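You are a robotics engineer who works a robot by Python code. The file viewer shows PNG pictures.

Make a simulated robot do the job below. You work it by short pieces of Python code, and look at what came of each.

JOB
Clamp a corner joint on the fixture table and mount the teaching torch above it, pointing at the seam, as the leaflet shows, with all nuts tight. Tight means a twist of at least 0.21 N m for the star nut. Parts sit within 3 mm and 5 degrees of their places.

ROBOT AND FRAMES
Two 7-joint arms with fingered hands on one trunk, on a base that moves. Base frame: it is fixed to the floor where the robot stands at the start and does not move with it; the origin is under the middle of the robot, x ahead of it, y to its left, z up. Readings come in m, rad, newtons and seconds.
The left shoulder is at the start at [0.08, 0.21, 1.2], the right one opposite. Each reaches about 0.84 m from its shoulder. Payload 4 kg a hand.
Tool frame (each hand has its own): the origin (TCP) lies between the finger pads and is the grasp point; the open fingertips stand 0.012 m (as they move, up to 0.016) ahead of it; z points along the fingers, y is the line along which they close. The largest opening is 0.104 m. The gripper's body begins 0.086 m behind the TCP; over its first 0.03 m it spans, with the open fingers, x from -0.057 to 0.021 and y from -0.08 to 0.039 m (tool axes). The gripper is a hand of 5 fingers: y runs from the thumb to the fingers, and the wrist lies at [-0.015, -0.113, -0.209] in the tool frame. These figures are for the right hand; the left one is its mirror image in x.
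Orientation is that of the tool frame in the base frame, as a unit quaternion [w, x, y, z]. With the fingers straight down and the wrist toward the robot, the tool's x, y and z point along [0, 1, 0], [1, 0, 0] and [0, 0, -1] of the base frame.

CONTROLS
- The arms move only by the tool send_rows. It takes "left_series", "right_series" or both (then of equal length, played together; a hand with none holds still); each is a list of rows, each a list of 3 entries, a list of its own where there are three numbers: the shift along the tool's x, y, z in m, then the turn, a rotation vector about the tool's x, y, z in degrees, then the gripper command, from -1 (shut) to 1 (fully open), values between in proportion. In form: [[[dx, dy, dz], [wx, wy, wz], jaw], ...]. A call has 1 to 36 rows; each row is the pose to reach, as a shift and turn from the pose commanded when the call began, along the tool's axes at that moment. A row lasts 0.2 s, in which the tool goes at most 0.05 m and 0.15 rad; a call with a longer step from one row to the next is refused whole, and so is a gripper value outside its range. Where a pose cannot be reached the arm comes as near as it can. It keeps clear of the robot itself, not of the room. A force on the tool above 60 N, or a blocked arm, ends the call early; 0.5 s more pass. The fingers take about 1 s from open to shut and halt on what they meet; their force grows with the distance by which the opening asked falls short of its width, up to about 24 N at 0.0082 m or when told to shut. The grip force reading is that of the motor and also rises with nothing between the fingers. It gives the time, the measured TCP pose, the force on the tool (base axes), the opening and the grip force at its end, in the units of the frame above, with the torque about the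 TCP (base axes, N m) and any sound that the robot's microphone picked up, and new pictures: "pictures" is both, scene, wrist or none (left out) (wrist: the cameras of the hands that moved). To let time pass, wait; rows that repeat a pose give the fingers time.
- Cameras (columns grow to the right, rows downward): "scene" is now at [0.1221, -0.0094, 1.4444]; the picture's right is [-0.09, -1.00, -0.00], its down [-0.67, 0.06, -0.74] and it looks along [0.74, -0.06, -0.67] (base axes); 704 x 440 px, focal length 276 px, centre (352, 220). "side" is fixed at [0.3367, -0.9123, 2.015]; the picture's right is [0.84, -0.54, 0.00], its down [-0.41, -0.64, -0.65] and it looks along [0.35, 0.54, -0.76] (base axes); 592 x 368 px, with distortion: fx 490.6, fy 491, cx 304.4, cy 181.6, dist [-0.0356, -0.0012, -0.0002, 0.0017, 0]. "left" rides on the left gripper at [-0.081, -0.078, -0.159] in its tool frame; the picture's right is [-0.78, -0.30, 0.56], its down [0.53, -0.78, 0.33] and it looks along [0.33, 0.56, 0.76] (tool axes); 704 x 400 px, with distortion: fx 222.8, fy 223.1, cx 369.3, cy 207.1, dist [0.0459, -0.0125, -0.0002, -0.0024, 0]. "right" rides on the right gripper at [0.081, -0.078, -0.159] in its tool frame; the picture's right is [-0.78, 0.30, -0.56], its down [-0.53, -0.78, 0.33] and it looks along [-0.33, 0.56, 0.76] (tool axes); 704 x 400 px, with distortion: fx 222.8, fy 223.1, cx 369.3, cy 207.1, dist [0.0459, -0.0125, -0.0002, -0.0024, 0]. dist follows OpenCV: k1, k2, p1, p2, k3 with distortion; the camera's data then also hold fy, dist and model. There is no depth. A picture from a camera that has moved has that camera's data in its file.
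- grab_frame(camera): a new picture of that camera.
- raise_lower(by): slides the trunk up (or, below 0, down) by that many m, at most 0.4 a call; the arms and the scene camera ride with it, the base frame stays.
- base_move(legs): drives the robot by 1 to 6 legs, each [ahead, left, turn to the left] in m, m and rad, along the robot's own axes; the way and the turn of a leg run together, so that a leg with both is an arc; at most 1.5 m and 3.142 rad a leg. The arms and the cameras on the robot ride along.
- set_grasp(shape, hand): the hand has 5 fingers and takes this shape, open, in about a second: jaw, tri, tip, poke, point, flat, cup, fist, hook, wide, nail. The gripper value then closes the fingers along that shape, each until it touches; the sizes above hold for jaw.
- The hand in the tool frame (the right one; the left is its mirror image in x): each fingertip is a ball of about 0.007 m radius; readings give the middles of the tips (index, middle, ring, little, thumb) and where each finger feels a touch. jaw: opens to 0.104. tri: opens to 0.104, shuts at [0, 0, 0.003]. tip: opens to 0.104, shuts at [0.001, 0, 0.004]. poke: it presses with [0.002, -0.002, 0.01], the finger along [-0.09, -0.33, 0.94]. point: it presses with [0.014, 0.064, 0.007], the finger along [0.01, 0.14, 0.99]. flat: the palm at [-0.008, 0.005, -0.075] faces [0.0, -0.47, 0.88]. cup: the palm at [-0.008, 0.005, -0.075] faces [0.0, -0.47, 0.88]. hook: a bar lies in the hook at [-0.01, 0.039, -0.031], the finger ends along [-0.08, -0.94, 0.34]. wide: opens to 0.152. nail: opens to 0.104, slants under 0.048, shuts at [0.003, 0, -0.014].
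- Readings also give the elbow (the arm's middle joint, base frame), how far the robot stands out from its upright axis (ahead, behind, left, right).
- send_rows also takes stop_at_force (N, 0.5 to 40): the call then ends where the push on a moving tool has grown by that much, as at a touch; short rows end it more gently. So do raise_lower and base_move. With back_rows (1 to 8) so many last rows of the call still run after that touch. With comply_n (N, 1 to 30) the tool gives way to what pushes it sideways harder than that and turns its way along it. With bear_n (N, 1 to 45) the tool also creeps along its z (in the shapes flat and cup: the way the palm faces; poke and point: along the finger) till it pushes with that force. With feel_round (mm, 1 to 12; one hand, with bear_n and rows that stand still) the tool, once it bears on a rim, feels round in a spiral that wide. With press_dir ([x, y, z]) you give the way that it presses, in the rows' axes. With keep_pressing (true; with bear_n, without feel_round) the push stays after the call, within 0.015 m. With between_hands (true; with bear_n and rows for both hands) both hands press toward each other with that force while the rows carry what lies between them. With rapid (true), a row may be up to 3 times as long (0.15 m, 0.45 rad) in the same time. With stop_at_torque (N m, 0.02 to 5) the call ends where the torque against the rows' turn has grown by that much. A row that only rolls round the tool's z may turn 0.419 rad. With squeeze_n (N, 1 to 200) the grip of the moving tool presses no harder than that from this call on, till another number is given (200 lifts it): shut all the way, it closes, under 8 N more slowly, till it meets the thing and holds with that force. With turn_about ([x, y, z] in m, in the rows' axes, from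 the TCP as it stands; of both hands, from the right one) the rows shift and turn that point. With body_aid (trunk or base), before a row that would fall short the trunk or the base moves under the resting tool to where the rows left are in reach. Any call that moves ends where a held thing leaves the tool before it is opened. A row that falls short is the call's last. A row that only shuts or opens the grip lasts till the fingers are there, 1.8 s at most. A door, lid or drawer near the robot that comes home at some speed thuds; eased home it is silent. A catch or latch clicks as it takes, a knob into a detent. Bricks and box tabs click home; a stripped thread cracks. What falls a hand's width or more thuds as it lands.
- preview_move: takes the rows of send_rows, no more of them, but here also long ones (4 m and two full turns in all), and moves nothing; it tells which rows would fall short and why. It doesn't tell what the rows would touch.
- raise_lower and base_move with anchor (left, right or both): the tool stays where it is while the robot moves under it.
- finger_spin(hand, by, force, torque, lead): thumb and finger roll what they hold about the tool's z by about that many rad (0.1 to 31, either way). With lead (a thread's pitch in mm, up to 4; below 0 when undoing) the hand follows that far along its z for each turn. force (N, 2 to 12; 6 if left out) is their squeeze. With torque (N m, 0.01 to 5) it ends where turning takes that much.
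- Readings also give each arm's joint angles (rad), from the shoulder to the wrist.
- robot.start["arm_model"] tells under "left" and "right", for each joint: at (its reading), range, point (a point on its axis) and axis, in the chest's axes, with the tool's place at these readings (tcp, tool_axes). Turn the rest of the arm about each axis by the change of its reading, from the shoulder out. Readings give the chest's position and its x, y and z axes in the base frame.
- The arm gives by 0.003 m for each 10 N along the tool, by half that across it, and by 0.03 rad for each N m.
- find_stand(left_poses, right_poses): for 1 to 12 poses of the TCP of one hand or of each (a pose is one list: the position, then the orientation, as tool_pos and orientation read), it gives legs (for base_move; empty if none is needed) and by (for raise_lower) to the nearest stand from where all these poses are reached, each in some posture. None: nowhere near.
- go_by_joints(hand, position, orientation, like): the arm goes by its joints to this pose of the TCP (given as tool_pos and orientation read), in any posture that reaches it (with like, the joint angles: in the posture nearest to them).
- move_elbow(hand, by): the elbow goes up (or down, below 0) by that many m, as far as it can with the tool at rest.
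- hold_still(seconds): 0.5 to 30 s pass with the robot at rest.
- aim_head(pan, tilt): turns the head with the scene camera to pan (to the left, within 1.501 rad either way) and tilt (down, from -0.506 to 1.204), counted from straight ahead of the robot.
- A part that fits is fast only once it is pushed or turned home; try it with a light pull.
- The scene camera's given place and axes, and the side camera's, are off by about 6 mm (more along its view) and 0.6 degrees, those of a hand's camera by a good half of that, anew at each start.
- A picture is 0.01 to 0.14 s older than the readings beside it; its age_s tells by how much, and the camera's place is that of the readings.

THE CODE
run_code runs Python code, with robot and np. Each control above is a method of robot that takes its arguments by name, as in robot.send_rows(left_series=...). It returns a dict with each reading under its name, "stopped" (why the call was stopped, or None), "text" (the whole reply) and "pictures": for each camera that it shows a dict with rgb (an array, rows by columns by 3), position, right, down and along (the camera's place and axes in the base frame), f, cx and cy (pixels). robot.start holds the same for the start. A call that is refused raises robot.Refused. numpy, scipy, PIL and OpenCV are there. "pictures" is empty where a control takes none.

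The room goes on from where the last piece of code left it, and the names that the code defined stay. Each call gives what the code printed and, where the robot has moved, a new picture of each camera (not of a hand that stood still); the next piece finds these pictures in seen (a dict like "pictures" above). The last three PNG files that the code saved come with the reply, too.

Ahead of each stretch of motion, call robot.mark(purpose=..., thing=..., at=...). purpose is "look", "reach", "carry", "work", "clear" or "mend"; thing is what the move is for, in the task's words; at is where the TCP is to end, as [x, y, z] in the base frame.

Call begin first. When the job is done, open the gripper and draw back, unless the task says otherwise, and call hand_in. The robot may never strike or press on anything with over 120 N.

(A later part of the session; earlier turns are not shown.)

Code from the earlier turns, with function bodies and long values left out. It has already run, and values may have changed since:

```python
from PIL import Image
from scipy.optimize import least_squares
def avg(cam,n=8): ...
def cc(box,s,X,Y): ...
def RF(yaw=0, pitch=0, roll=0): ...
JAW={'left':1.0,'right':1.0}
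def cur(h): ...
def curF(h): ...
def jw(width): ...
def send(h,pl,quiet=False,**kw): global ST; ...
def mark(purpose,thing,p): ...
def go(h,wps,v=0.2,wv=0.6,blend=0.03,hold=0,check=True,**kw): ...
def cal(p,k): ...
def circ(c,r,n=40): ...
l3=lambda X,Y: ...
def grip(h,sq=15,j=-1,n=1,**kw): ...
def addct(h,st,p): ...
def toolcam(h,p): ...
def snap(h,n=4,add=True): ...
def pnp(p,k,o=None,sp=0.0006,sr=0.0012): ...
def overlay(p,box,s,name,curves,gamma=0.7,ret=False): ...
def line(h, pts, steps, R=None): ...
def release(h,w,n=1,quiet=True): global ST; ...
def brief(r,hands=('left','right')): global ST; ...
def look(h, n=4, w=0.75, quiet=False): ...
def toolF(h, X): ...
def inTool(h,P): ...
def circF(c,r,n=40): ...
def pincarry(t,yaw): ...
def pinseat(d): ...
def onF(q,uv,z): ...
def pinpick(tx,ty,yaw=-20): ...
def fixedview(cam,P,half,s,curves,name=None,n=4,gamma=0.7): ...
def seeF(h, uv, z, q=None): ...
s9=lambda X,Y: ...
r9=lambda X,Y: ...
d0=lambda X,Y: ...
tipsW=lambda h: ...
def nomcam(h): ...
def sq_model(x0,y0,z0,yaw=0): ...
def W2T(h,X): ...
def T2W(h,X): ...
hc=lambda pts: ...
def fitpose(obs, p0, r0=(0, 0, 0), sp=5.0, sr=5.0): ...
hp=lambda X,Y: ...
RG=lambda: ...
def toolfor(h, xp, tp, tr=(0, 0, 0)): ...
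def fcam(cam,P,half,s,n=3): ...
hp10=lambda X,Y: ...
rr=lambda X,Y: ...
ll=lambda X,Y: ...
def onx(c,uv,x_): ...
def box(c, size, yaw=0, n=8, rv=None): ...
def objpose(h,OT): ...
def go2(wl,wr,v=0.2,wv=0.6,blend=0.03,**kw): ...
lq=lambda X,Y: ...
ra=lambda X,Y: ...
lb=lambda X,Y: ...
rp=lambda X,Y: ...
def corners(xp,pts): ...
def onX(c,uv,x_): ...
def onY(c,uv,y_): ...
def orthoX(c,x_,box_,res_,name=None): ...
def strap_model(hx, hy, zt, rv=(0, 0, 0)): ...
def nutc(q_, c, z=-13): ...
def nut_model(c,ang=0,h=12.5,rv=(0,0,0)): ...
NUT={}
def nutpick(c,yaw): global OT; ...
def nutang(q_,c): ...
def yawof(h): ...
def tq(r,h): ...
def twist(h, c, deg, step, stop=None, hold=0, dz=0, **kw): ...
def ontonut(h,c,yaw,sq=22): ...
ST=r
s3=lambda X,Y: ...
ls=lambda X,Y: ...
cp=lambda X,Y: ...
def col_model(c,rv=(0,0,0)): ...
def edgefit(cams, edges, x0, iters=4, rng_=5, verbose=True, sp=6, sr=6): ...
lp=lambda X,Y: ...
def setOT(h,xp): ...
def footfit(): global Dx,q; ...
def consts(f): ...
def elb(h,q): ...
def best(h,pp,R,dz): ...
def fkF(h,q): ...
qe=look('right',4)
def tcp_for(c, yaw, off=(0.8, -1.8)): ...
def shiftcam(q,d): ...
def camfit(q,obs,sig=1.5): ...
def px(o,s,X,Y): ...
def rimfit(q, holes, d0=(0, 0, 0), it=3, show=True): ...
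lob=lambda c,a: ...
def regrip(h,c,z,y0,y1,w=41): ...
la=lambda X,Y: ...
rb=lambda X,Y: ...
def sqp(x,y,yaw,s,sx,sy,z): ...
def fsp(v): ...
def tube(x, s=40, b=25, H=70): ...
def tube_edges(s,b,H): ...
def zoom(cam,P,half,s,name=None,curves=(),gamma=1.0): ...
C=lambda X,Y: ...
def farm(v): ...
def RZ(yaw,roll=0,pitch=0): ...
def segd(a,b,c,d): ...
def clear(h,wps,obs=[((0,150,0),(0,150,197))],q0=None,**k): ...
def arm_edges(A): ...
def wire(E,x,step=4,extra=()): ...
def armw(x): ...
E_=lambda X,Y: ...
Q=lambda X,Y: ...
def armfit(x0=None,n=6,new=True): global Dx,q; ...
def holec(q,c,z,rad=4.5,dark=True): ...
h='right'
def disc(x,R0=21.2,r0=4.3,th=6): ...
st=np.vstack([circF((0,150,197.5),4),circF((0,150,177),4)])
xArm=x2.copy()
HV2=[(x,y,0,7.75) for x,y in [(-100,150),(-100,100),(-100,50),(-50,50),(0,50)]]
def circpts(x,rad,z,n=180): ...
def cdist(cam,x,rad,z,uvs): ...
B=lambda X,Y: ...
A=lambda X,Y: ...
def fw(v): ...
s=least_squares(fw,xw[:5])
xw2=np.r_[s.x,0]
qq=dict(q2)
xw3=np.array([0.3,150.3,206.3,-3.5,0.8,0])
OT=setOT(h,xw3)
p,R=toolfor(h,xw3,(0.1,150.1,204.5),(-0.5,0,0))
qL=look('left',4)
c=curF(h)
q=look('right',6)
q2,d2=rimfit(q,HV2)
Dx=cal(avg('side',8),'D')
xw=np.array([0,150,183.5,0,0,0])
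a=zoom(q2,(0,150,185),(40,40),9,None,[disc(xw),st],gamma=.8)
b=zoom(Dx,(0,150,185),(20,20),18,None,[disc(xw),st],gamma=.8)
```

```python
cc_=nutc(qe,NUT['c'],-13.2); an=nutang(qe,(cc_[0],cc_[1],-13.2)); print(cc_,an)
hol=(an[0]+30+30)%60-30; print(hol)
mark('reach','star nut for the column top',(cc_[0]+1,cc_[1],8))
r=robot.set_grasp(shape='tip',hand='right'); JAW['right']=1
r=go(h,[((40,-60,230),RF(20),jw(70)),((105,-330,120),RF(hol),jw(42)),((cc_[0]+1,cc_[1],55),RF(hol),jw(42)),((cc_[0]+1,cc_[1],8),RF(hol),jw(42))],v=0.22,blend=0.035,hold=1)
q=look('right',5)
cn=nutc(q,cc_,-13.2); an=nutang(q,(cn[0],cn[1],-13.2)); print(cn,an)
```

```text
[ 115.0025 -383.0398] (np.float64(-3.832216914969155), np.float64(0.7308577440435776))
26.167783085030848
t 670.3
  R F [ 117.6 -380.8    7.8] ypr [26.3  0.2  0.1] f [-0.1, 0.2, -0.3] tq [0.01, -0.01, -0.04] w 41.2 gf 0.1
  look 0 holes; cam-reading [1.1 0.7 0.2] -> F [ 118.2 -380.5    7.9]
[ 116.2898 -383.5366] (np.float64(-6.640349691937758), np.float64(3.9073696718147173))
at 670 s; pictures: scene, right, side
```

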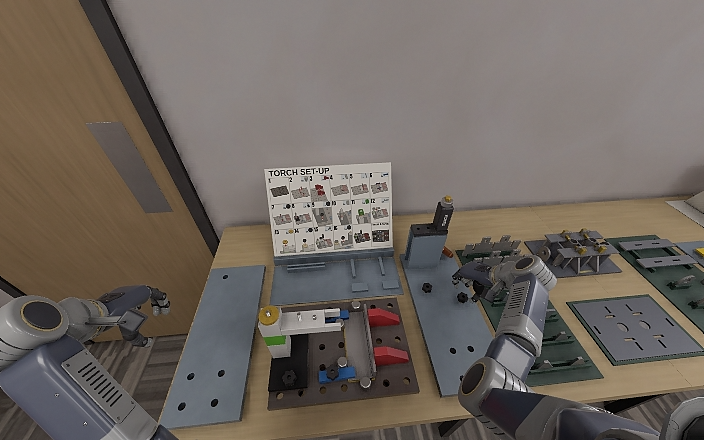

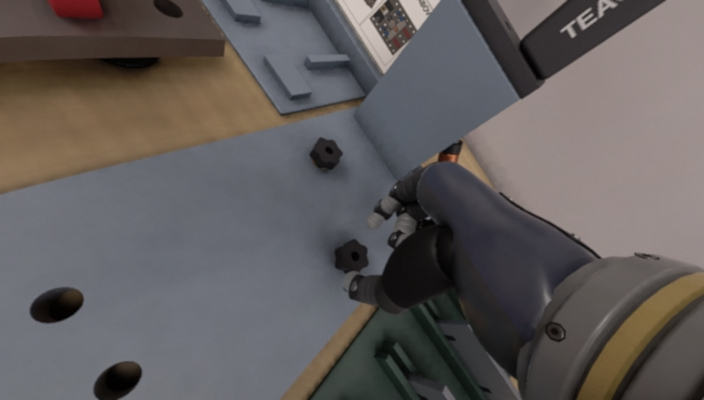

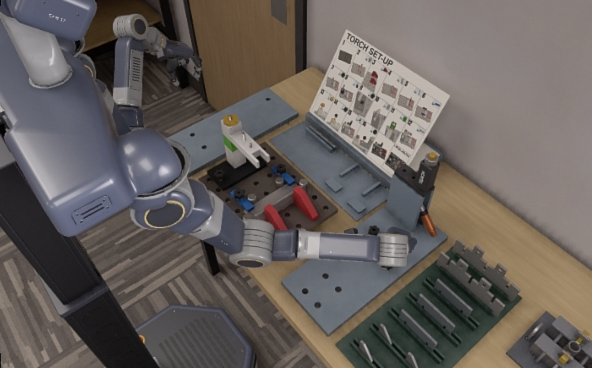

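```python
Dx=cal(avg('side',8),'D'); Sx=cal(avg('scene',8),'S')
a=zoom(Dx,(0,150,180),(20,20),18,None,[disc(np.array([0,150,184.5,0,0,0])),st,armw(xArm)],gamma=.8)
b=zoom(Sx,(0,150,180),(20,20),18,None,[disc(np.array([0,150,184.5,0,0,0])),st,armw(xArm)],gamma=.8)
Image.fromarray(np.hstack([a,b])).save('b.png')
nutpick((116.8,-382.7),23.5)
print(OT[0])
t=tcp_for((0,150),35,(0.8,-1.8))
mark('carry','star nut on the column top',(t[0],t[1],206))
c=curF(h)
r=go('right',[((c[0],c[1],50),RF(23.5),-1),((90,-300,150),RF(25),-1),((30,-40,245),RF(32),-1),((t[0],t[1]-30,247),RF(35),-1),((t[0],t[1],243),RF(35),-1),((t[0],t[1],222),RF(35),-1)],v=0.22,blend=0.03,hold=1)
q=look('right',6); q2,d=rimfit(q,HV2)
zt=curF('right')[2]+3.2+d[2]
cn=nutc(q2,(0,150),zt); print(cn,zt,curF('right'))
Dx=cal(avg('side',8),'D')
ov=[circF((0,150,zt),15.5),circF((0,150,zt),4),st,disc(np.array([0,150,184.5,0,0,0]))]
a=zoom(q2,(0,150,205),(45,40),9,None,ov,gamma=.6)
b=zoom(Dx,(0,150,205),(18,20),18,None,ov,gamma=.6)
Image.fromarray(np.hstack([a,b])).save('a.png')
```

```text
box (np.int64(210), np.int64(100), np.int64(250), np.int64(140)) s 18
box (np.int64(248), np.int64(295), np.int64(288), np.int64(335)) s 18
t 673.1
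  R F [ 115.9 -383.1  -15.8] ypr [23.4 -0.4 -0.2] f [-0.5, -0.4, 0.2] tq [0.03, -0.04, 0.02] w 26.9 gf 5.6
  > right_touch: [[0.0013, 0.017, 0.0034], -, -, -, [0.0018, -0.0143, 0.0033]]
  tips [[0.5, 21.4, 4.3], [-9.7, -3.9, -52.3], [0.1, -20.2, 3.0]]
  look 0 holes; cam-reading [0.3 0.7 0.4] -> F [ 116.1 -382.8  -15.6]
nut [ 116.3684 -382.1375] tcp [ 116.1217 -382.8264  -15.6252]
[ 0.0005  0.0005 -0.0024]
t 678.0
  R F [ -0.4 147.7 223.6] ypr [35.   0.3 -0. ] f [-0.4, -0.7, -0.8] tq [-0.03, 0.0, 0.01] w 26.2 gf 6.1
  > right_touch: [[0.001, 0.0171, 0.0038], -, -, -, [0.0014, -0.0144, 0.0034]]
  look 0 holes; cam-reading [ 1.5  1.1 -0.8] -> F [  0.4 148.2 223.2]
rimfit [ 0.2   0.13 -0.24] 174 rms 0.5
[  0.1056 149.803 ] 226.12683931548543 [  0.3646 148.1565 223.1636]
box (np.int64(309), np.int64(209), np.int64(399), np.int64(289)) s 9
box (np.int64(210), np.int64(93), np.int64(246), np.int64(133)) s 18
at 678 s; pictures: scene, right, side, b.png, a.png
```

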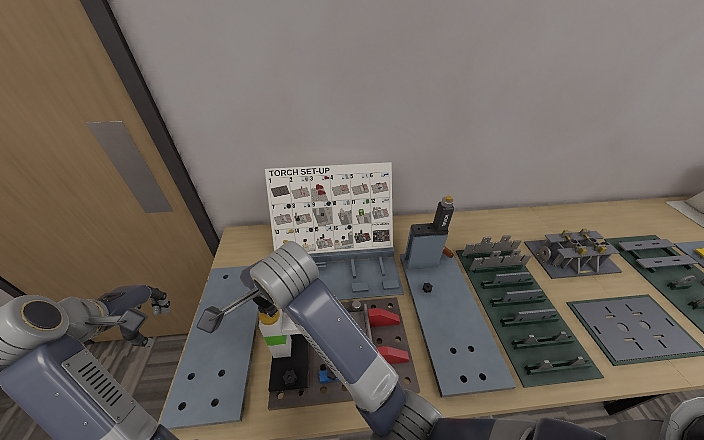

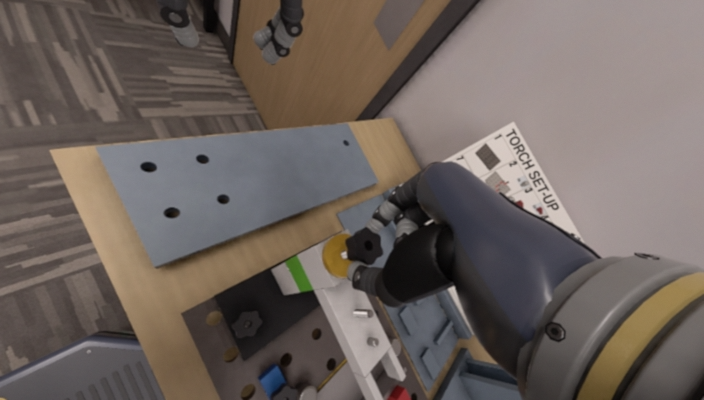

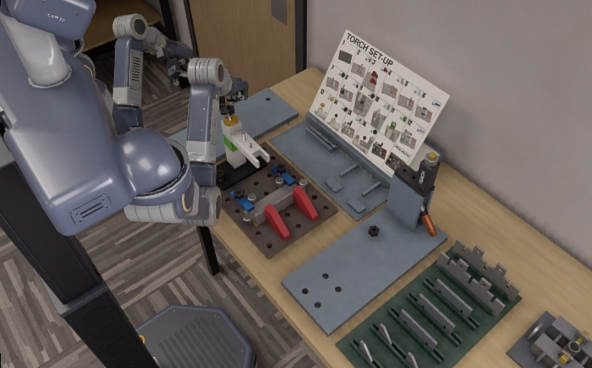

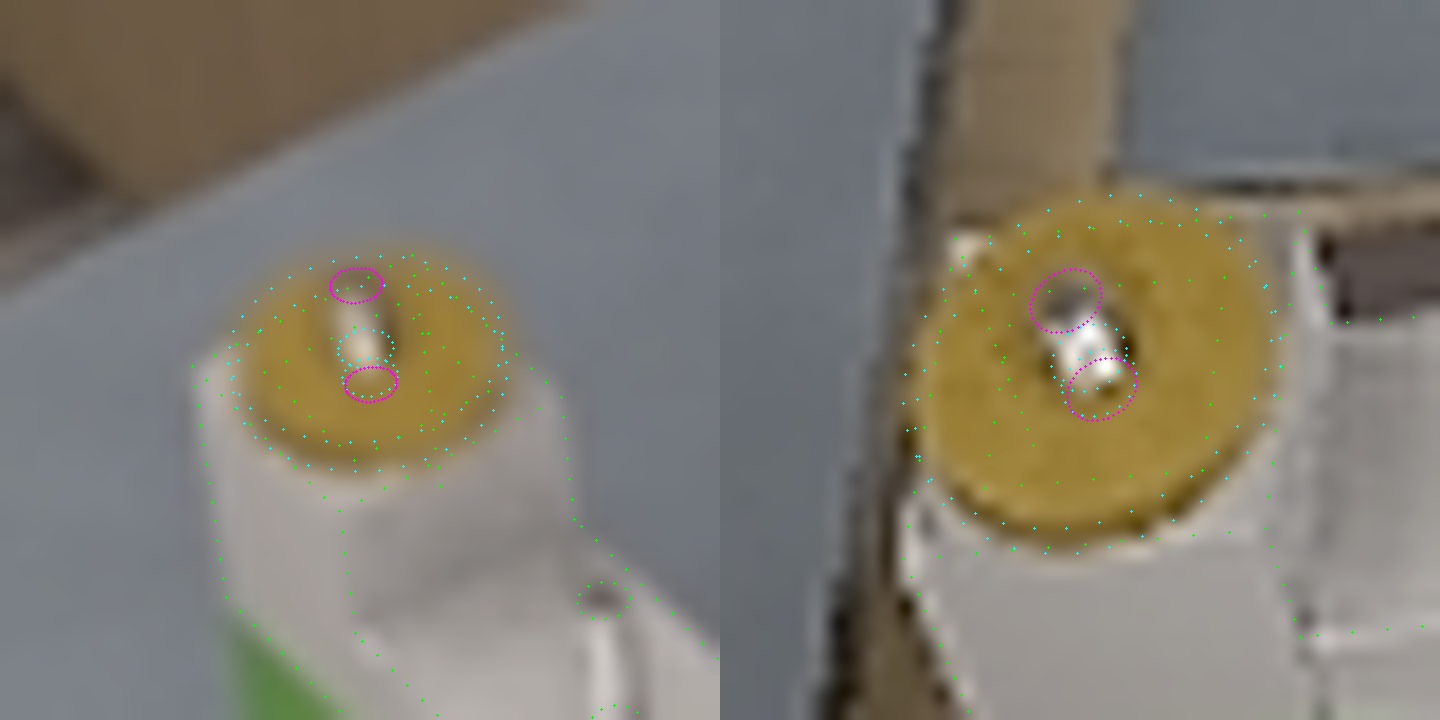

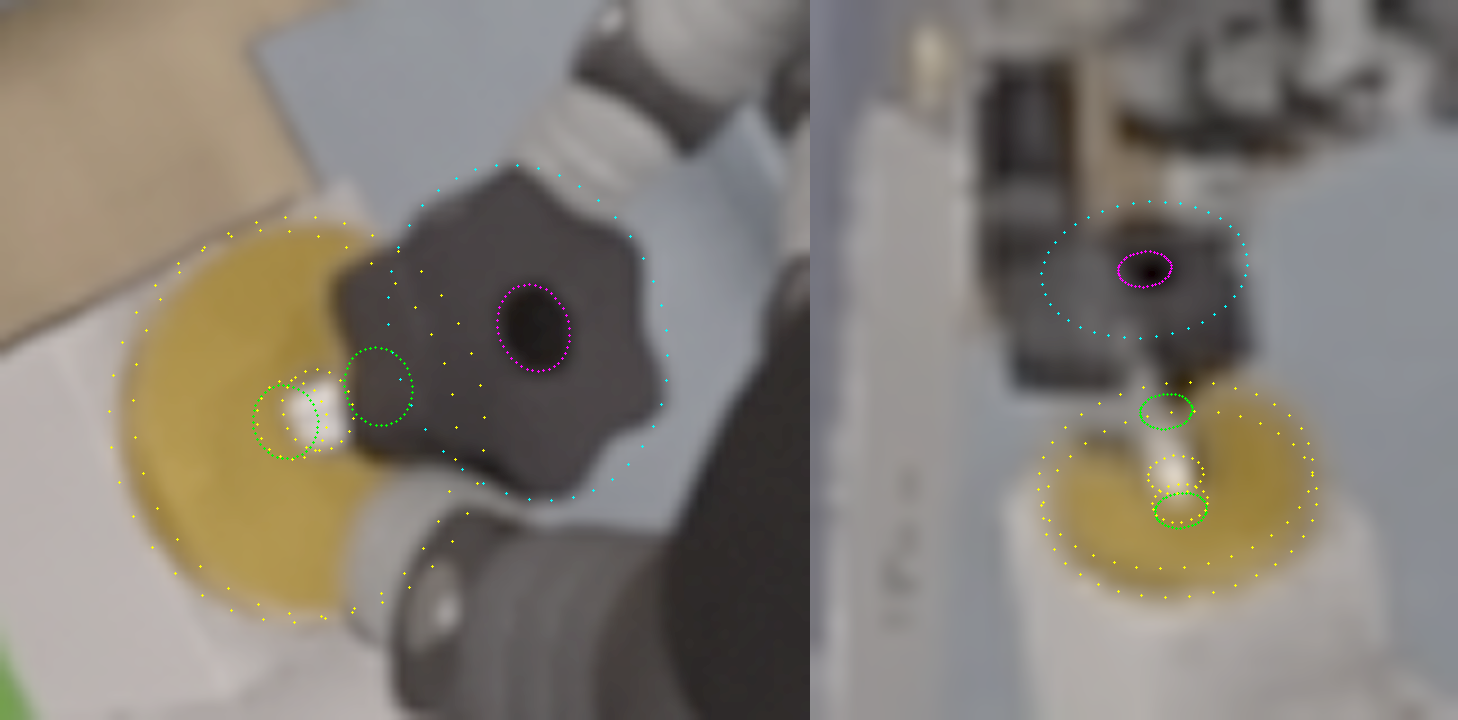

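```python
c=curF(h)
r=send(h,line(h,[c+[0,0.2,-4],c+[0,0.2,-10],c+[0,0.2,-19]],[2,1.2,1.8]),stop_at_force=2.5)
print(curF(h)-c)
q=look('right',6); q2,d=rimfit(q,HV2)
zt=curF('right')[2]+3.0+d[2]
cn=nutc(q2,(0,150),zt); print(cn,zt,curF('right'))
Dx=cal(avg('side',8),'D')
ov=[circF((0,150,zt),15.5),circF((0,150,zt),4),st,disc(np.array([0,150,184.5,0,0,0]))]
a=zoom(q2,(0,150,205),(45,40),9,None,ov,gamma=.6)
b=zoom(Dx,(0,150,205),(18,20),18,None,ov,gamma=.6)
Image.fromarray(np.hstack([a,b])).save('a.png')
```

```text
t 681.1 STOP: stopped in row 13 (right hand): the force on the tool changed by as much as was asked; the commanded pose now 
  R F [  1.2 148.3 208.4] ypr [35.   0.2 -0.1] f [-0.1, -0.5, 0.3] tq [0.0, 0.0, -0.03] w 26.5 gf 7.7
  > right_touch: [[0.0009, 0.0163, 0.0043], -, -, -, [0.0003, -0.0152, 0.0023]]
[  0.8816   0.1592 -14.7755]
  look 0 holes; cam-reading [0.4 0.1 2.5] -> F [  1.4 148.4 209.6]
rimfit [-0.32 -0.73 -1.55] 173 rms 0.6
[  0.8945 149.4869] 211.07725331406476 [  1.4457 148.3636 209.6255]
box (np.int64(317), np.int64(205), np.int64(407), np.int64(285)) s 9
box (np.int64(210), np.int64(93), np.int64(246), np.int64(133)) s 18
at 681 s; pictures: scene, right, side, a.png
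```

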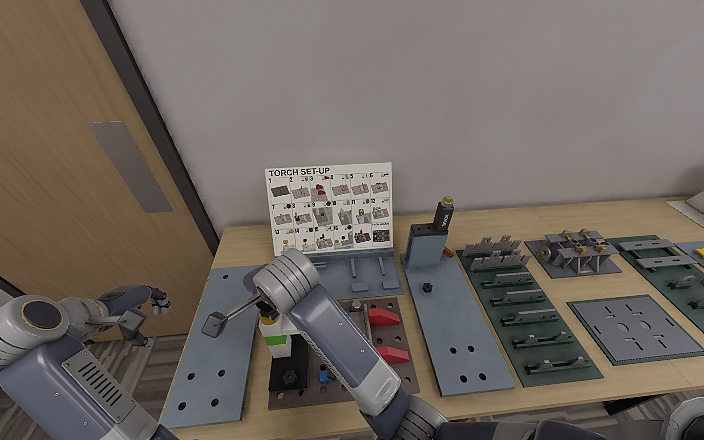

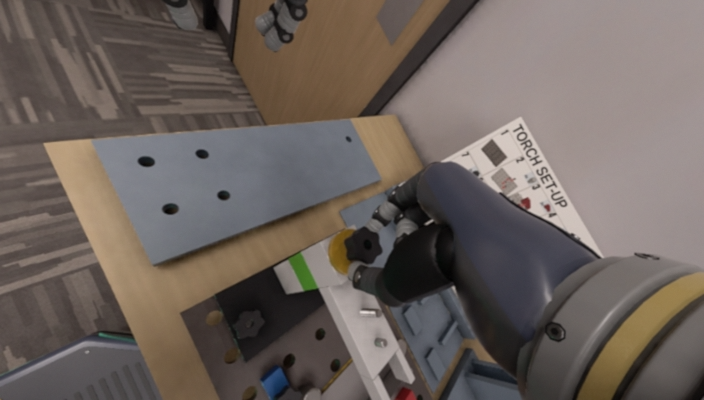

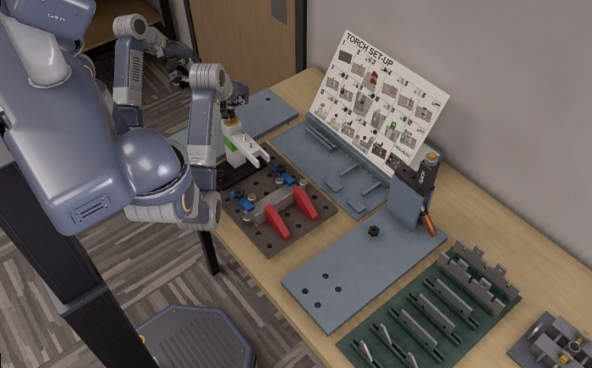

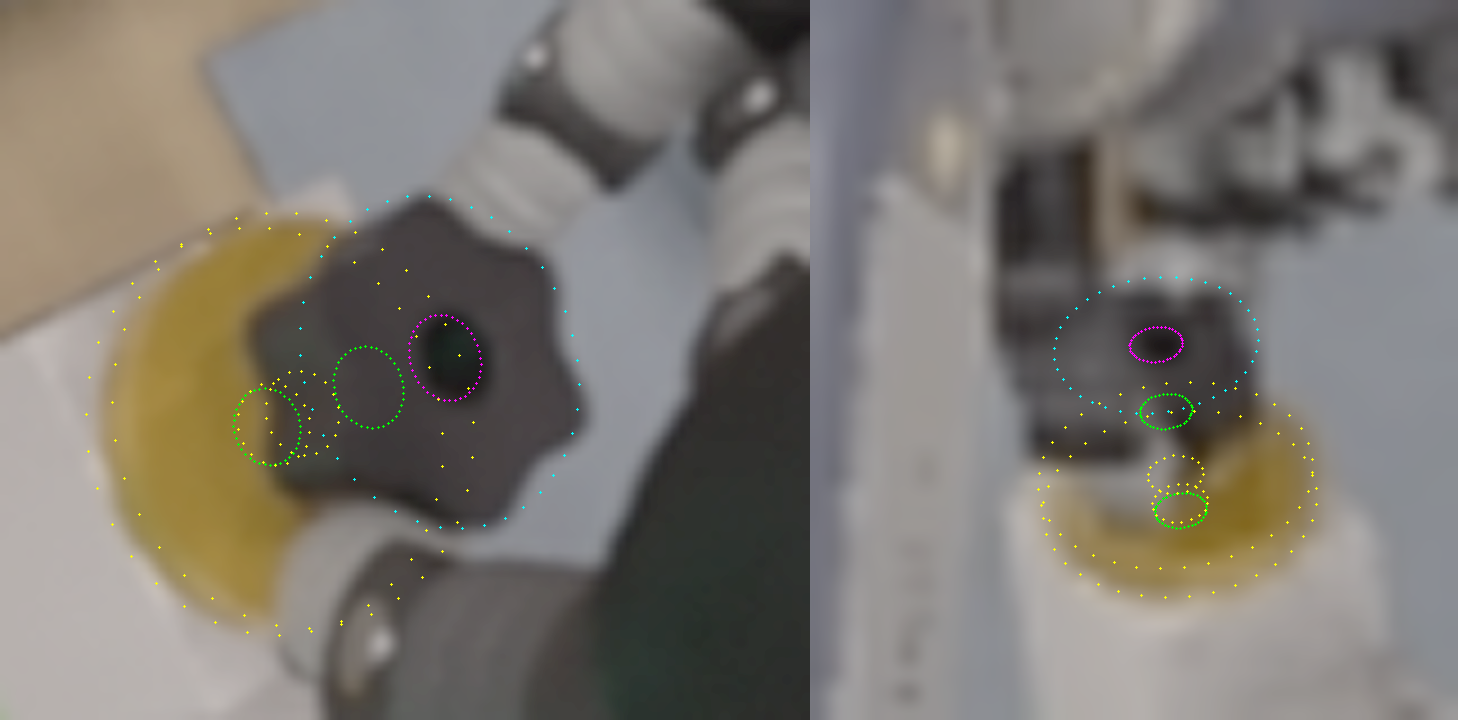

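```python
mark('work','star nut on the column top',(1.2,148.5,203.5))
r=robot.finger_spin(hand='right',by=26,force=8,torque=0.04,lead=1.25); brief(r,('right',))
q=look('right',6); q2,d=rimfit(q,HV2)
for zt in (205,206.5,208): print(zt,nutc(q2,(0,150),zt))
zt=206.5
a0=nutang(q2,(0,150,zt)); print(a0)
Dx=cal(avg('side',8),'D')
ov=[circF((0,150,zt),4),lob((0,150,zt),a0[0]),disc(np.array([0,150,184.5,0,0,0])),armw(xArm)]
a=zoom(q2,(0,150,200),(45,40),9,None,ov,gamma=.6)
b=zoom(Dx,(0,150,200),(18,20),18,None,ov,gamma=.6)
Image.fromarray(np.hstack([a,b])).save('a.png')
```

```text
t 684.1 STOP: the twist at the wrist rose to the torque asked for
  R F [  1.5 148.4 208.1] ypr [35.   0.2 -0.1] f [-0.1, -0.6, -0.2] tq [0.0, -0.04, 0.0] w 35.0 gf 0.0
  > fingers rolled: 0.716
  > strokes: 1
  > stopped: the twist at the wrist rose to the torque asked for
  look 0 holes; cam-reading [0.4 0.1 2.4] -> F [  1.7 148.4 209.3]
rimfit [-0.45 -0.83 -1.91] 175 rms 0.62
205 [  5.0053 148.6494]
206.5 [  3.9168 148.8265]
208 [  2.829  149.0029]
(np.float64(-8.04416643430727), np.float64(0.9895420130537018))
box (np.int64(314), np.int64(206), np.int64(404), np.int64(286)) s 9
box (np.int64(211), np.int64(94), np.int64(247), np.int64(134)) s 18
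at 684 s; pictures: scene, right, side, a.png
```

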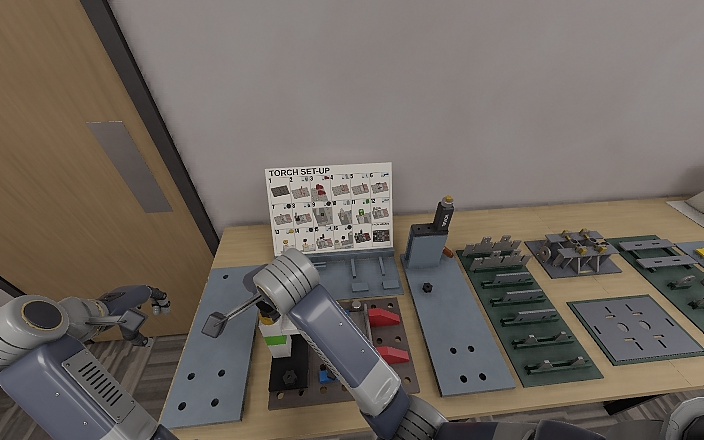

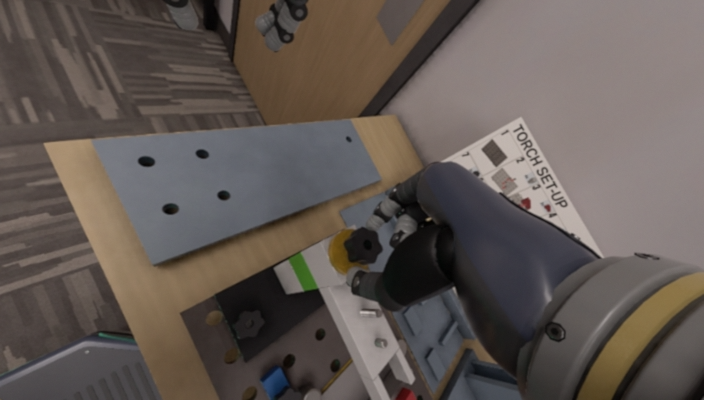

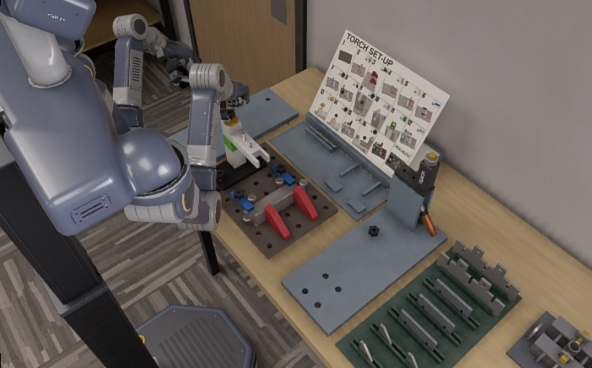

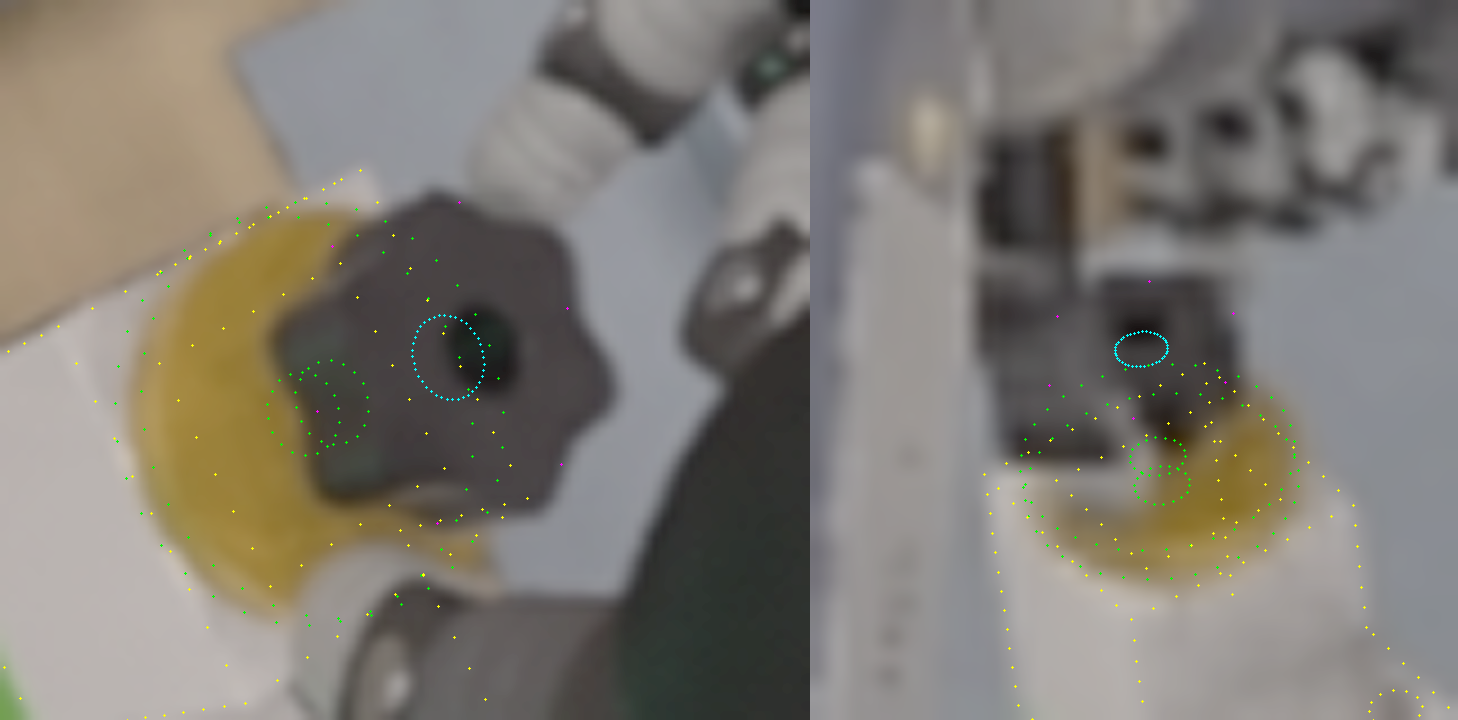

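```python
r=robot.finger_spin(hand='right',by=20,force=8,torque=0.06,lead=1.25); brief(r,('right',))
def nutlook(c,zs,H=HV2):
    global q,q2,Dx
    q=look('right',6); q2,d=rimfit(q,H)
    res=[(z,nutc(q2,c,z)) for z in zs]
    for z,p in res: print(z,np.round(p,1))
    zt=min(res,key=lambda t:np.linalg.norm(t[1]-np.array(c)))[0]
    cn=nutc(q2,c,zt); a0=nutang(q2,(cn[0],cn[1],zt)); print('top',zt,'lobe',a0)
    Dx=cal(avg('side',8),'D')
    ov=[circF((*c,zt),4),lob((*c,zt),a0[0]),armw(xArm)]
    a=zoom(q2,(*c,zt-6),(45,40),9,None,ov,gamma=.6)
    b=zoom(Dx,(*c,zt-6),(18,20),18,None,ov,gamma=.6)
    Image.fromarray(np.hstack([a,b])).save('a.png'); return zt,a0[0]
nutlook((0,150),np.arange(205,213,1.0))
```

```text
t 720.5 STOP: the twist at the wrist rose to the torque asked for
  R F [  0.1 148.9 205.8] ypr [35.   0.3 -0. ] f [-0.3, -0.5, 0.8] tq [0.0, 0.0, -0.03] w 34.6 gf 0.1
  > fingers rolled: 13.352
  > strokes: 17
  > stopped: the twist at the wrist rose to the torque asked for
  look 0 holes; cam-reading [ 1.3 -1.   0.6] -> F [  0.7 148.4 206.1]
rimfit [0.01 0.48 0.32] 172 rms 0.64
205.0 [  3.  149.3]
206.0 [  2.3 149.4]
207.0 [  1.6 149.6]
208.0 [  0.8 149.7]
209.0 [  0.1 149.8]
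210.0 [ -0.6 149.9]
211.0 [ -1.3 150. ]
212.0 [ -2.  150.2]
top 209.0 lobe (np.float64(21.311385218991227), np.float64(3.54037840866005))
box (np.int64(317), np.int64(206), np.int64(407), np.int64(286)) s 9
box (np.int64(211), np.int64(93), np.int64(247), np.int64(133)) s 18
at 721 s; pictures: scene, side, a.png
```

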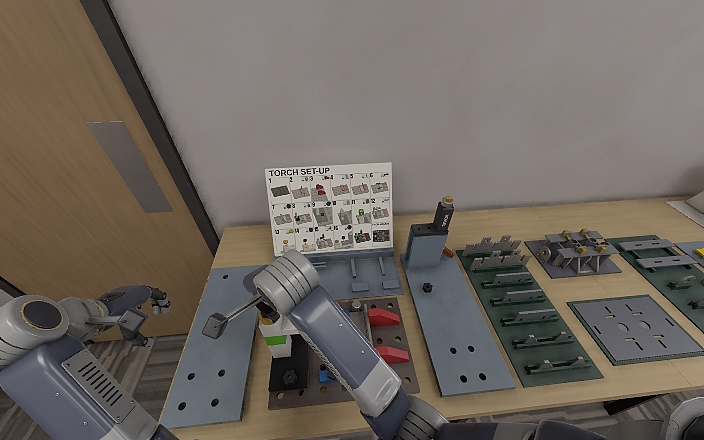

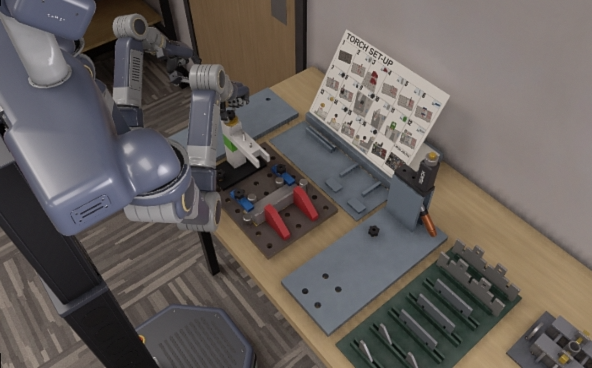

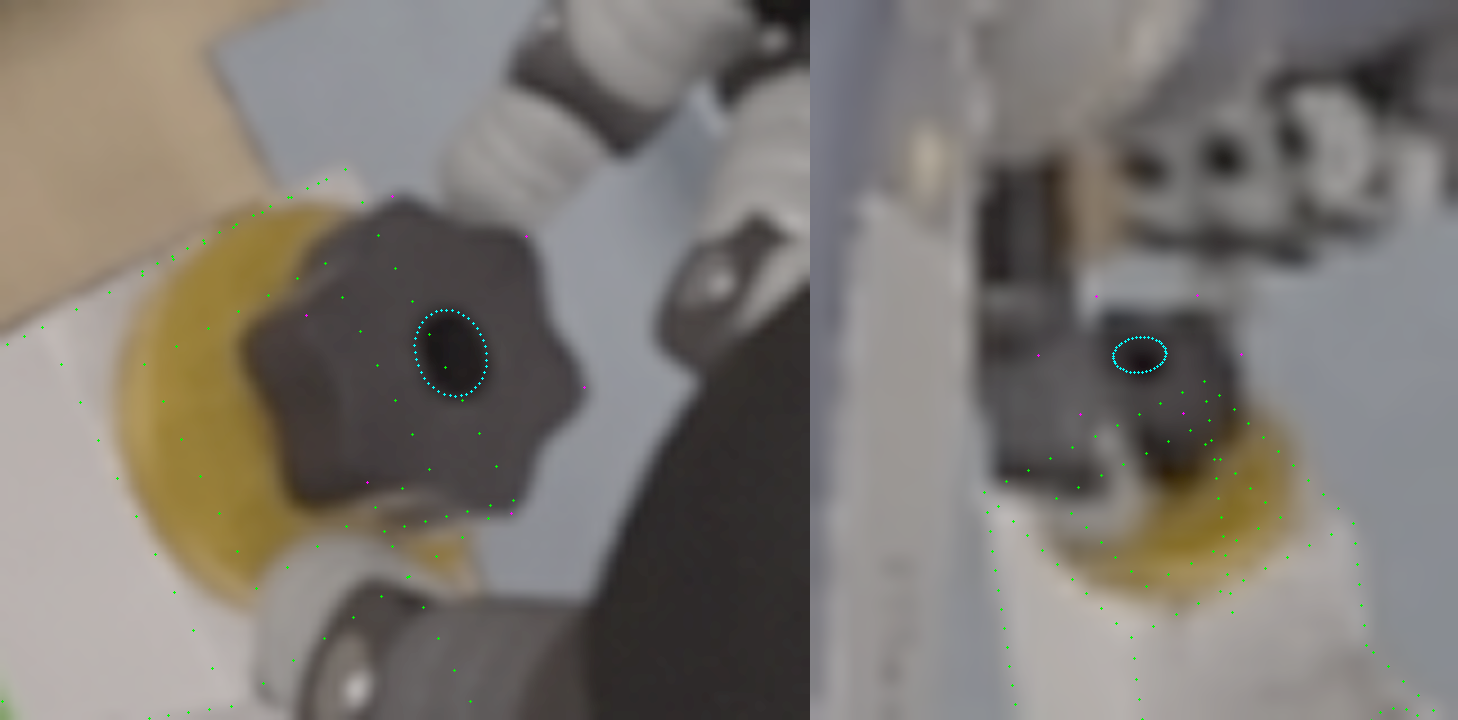

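```python
def P_(c,y,z): return (c[0]+0.8*np.cos(np.radians(y)),c[1]+0.8*np.sin(np.radians(y)),z)
go(h,[(P_((0,150),40,205.3),RF(40),jw(41)),(P_((0,150),51.5,205),RF(51.5),jw(41))],v=0.05,wv=0.5)
grip(h,22)
r=twist(h,(0,150),-54,1.5,stop=0.26)
print(r['right_wrist_torque'],yawof(h))
```

```text
t 722.2
  R F [  1.1 150.3 205.6] ypr [51.7 -0.   0.1] f [0.4, -1.5, 0.7] tq [0.01, -0.03, -0.02] w 41.2 gf 0.0
t 723.9
  R F [  0.  150.3 204.6] ypr [51.5 -0.   0.1] f [-2.1, 1.1, -0.6] tq [-0.01, -0.02, 0.0] w 27.4 gf 10.1
  > right_touch: [[0.0, 0.0147, 0.0022], -, -, -, [-0.0007, -0.0157, 0.0025]]
  tips [[2.2, 19.3, 4.3], [-8.5, -4.6, -53.8], [0.7, -20.1, 2.1]]
t 731.4
  R F [  1.4 151.8 204.6] ypr [-2.4  0.   0.2] f [0.7, 4.5, 0.8] tq [-0.02, -0.02, 0.03] w 25.4 gf 22.1
  > right_touch: [[-0.001, 0.0152, 0.0028], -, -, -, [-0.0006, -0.0156, 0.0032]]
[-0.02, -0.02, 0.03] -2.3769070420436704
at 731 s; pictures: scene, right, side
```

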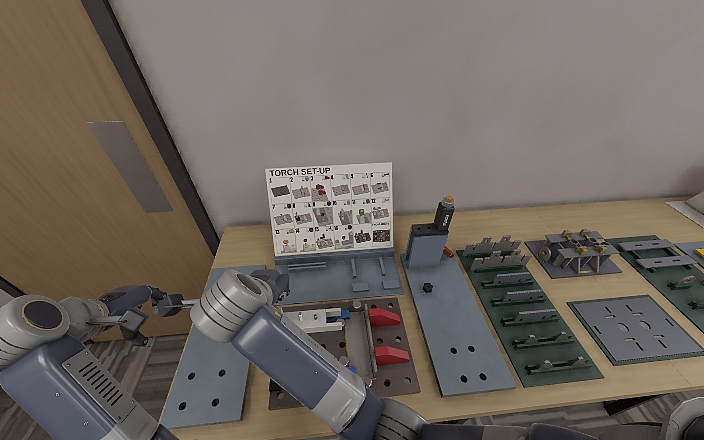

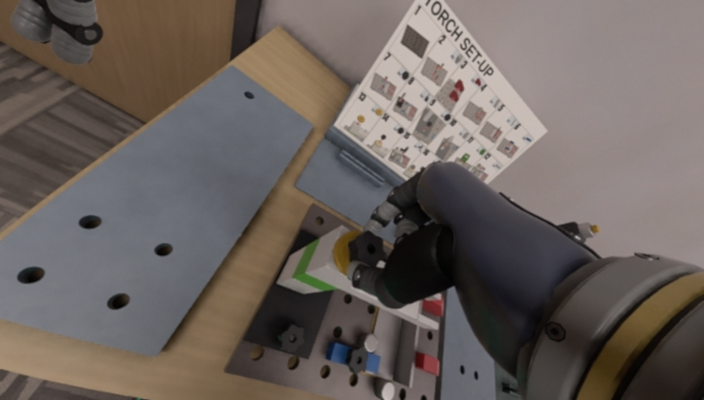

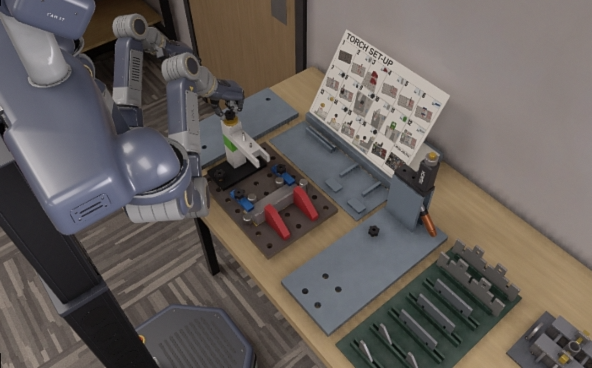

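```python
c=curF(h)
r=send(h,line(h,[c+[0.1,1.0,0]],[1]))
r=robot.finger_spin(hand='right',by=12,force=8,torque=0.07,lead=1.25); brief(r,('right',))
HV3=[(x,y,0,7.75) for x,y in [(-100,150),(-100,100),(-100,50),(-50,50),(0,50),(100,150)]]
nutlook((0,150),np.arange(204,211,1.0),HV3)
```

```text
t 731.9
  R F [  1.4 152.  204.5] ypr [-2.5 -0.1  0.1] f [-0.5, 3.0, -0.5] tq [-0.01, 0.02, 0.05] w 25.4 gf 22.5
  > right_touch: [[-0.0001, 0.0151, 0.0032], -, -, -, [-0.0008, -0.0153, 0.0033]]
t 738.8 STOP: the twist at the wrist rose to the torque asked for
  R F [  1.  150.9 204.6] ypr [-2.6 -0.2  0. ] f [-0.4, -0.1, -0.1] tq [-0.02, -0.05, -0.01] w 35.4 gf 0.1
  > fingers rolled: 1.99
  > strokes: 3
  > stopped: the twist at the wrist rose to the torque asked for
  look 2 holes; cam-reading [ 0.9  0.2 -0.2] -> F [  1.7 150.9 204.4]
rimfit [ 0.15 -0.53 -0.77] 215 rms 0.33
204.0 [  1.5 147.5]
205.0 [  1.  148.1]
206.0 [  0.5 148.7]
207.0 [  0.  149.2]
208.0 [ -0.4 149.8]
209.0 [ -0.9 150.3]
210.0 [ -1.4 150.9]
top 208.0 lobe (np.float64(-3.234018963207576), np.float64(0.8457889089319672))
box (np.int64(320), np.int64(209), np.int64(410), np.int64(289)) s 9
box (np.int64(211), np.int64(94), np.int64(247), np.int64(134)) s 18
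at 739 s; pictures: scene, right, side, a.png
```

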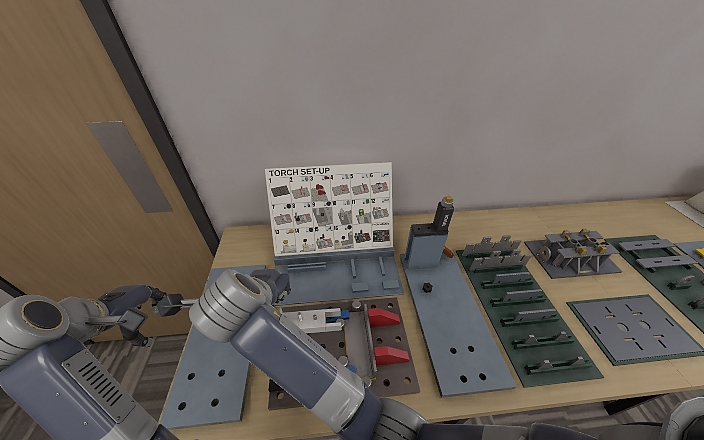

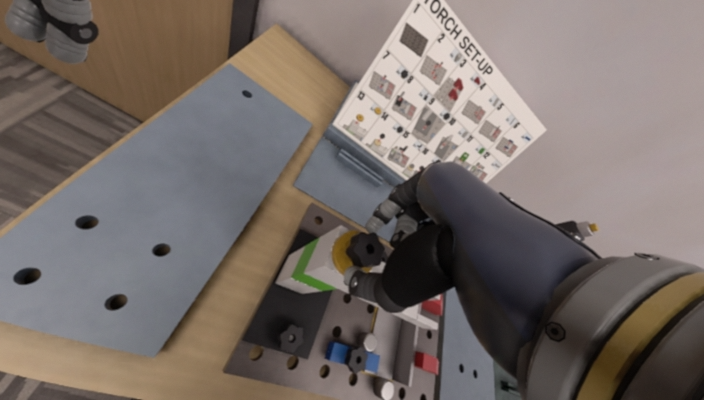

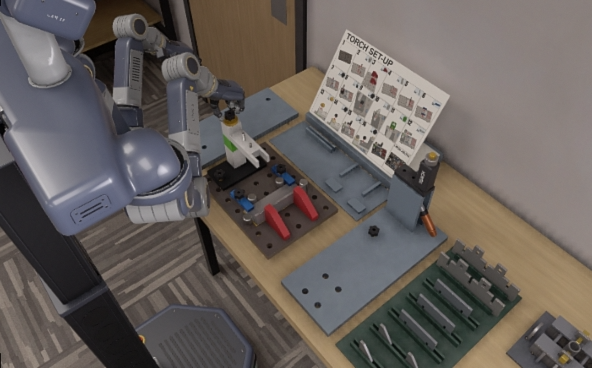

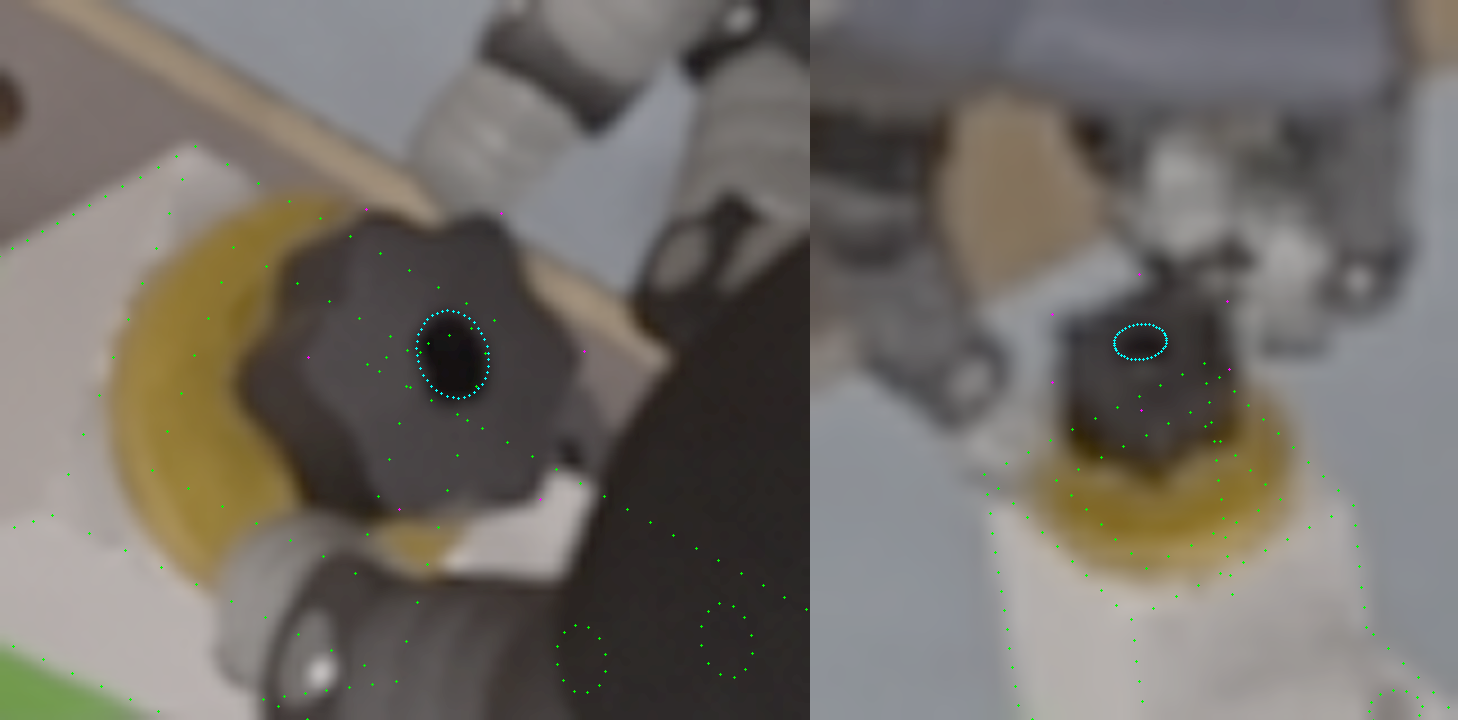

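```python
go(h,[(P_((0,150),10,204.8),RF(10),jw(42)),(P_((0,150),45,204.8),RF(45),jw(42)),(P_((0,150),86.5,204.6),RF(86.5),jw(42))],v=0.05,wv=0.7)
grip(h,22)
r=twist(h,(0,150),-70,2,stop=0.26)
print(r['right_wrist_torque'],yawof(h))
```

```text
t 742.1
  R F [ -0.9 151.2 203.6] ypr [86.6 -0.  -0.2] f [1.0, -0.1, -1.0] tq [0.02, 0.02, -0.01] w 41.6 gf 0.0
t 743.6
  R F [ -1.2 152.2 204.3] ypr [86.4  0.1 -0.2] f [-2.7, -0.3, 0.0] tq [0.02, -0.02, 0.0] w 24.9 gf 9.7
  > right_touch: [[-0.0012, 0.0143, 0.0036], -, -, -, [-0.0011, -0.017, 0.0035]]
  tips [[0.8, 18.3, 4.7], [-7.4, -3.7, -52.8], [0.6, -21.2, 2.2]]
t 749.2 STOP: stopped in row 20 (right hand): the torque grew by the amount asked; the commanded pose is now the measured on
  R F [ -3.9 153.8 203.6] ypr [50.9 -0.1  0.2] f [-3.7, 1.2, -0.5] tq [-0.02, 0.04, 0.2] w 22.2 gf 21.9
  > right_touch: [[0.0017, 0.0134, 0.0027], -, -, -, [0.0023, -0.0157, 0.0021]]
[-0.02, 0.04, 0.2] 50.93045999588044
at 749 s; pictures: scene, right, side
```

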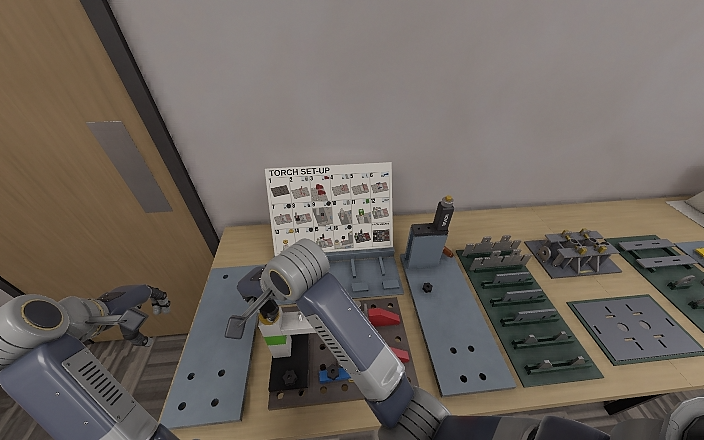

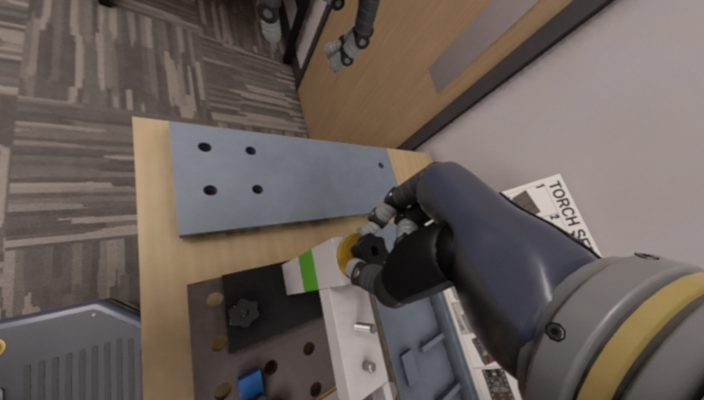

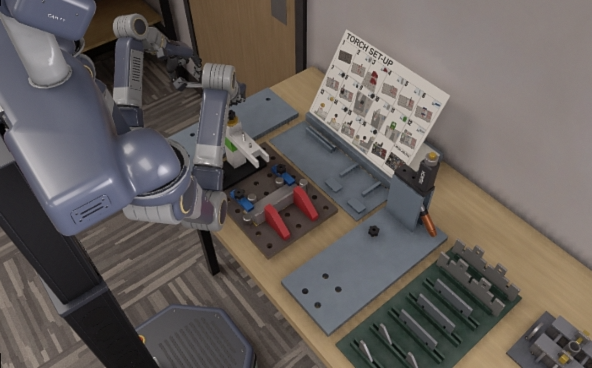

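```python
nutlook((0,150),np.arange(205,210,1.0),HV2)
print(curF(h), ST['right_fingertips'])
```

```text
look 0 holes; cam-reading [ 0.8  0.6 -0.7] -> F [ -3.5 154.  203.2]
rimfit [0.65 0.2  0.12] 171 rms 0.46
205.0 [  2.3 149.8]
206.0 [  1.6 149.8]
207.0 [  0.8 149.8]
208.0 [  0.1 149.7]
209.0 [ -0.7 149.7]
top 208.0 lobe (np.float64(29.62385098831209), np.float64(1.8282805075392927))
box (np.int64(325), np.int64(211), np.int64(415), np.int64(291)) s 9
box (np.int64(211), np.int64(94), np.int64(247), np.int64(134)) s 18
[ -3.467  154.0367 203.2367] [[0.0025, 0.0159, 0.0024], [-0.0082, -0.0022, -0.0591], [-0.0254, -0.0046, -0.0658], [-0.037, -0.0048, -0.0707], [0.002, -0.0196, 0.0024]]
at 749 s; pictures: a.png
```

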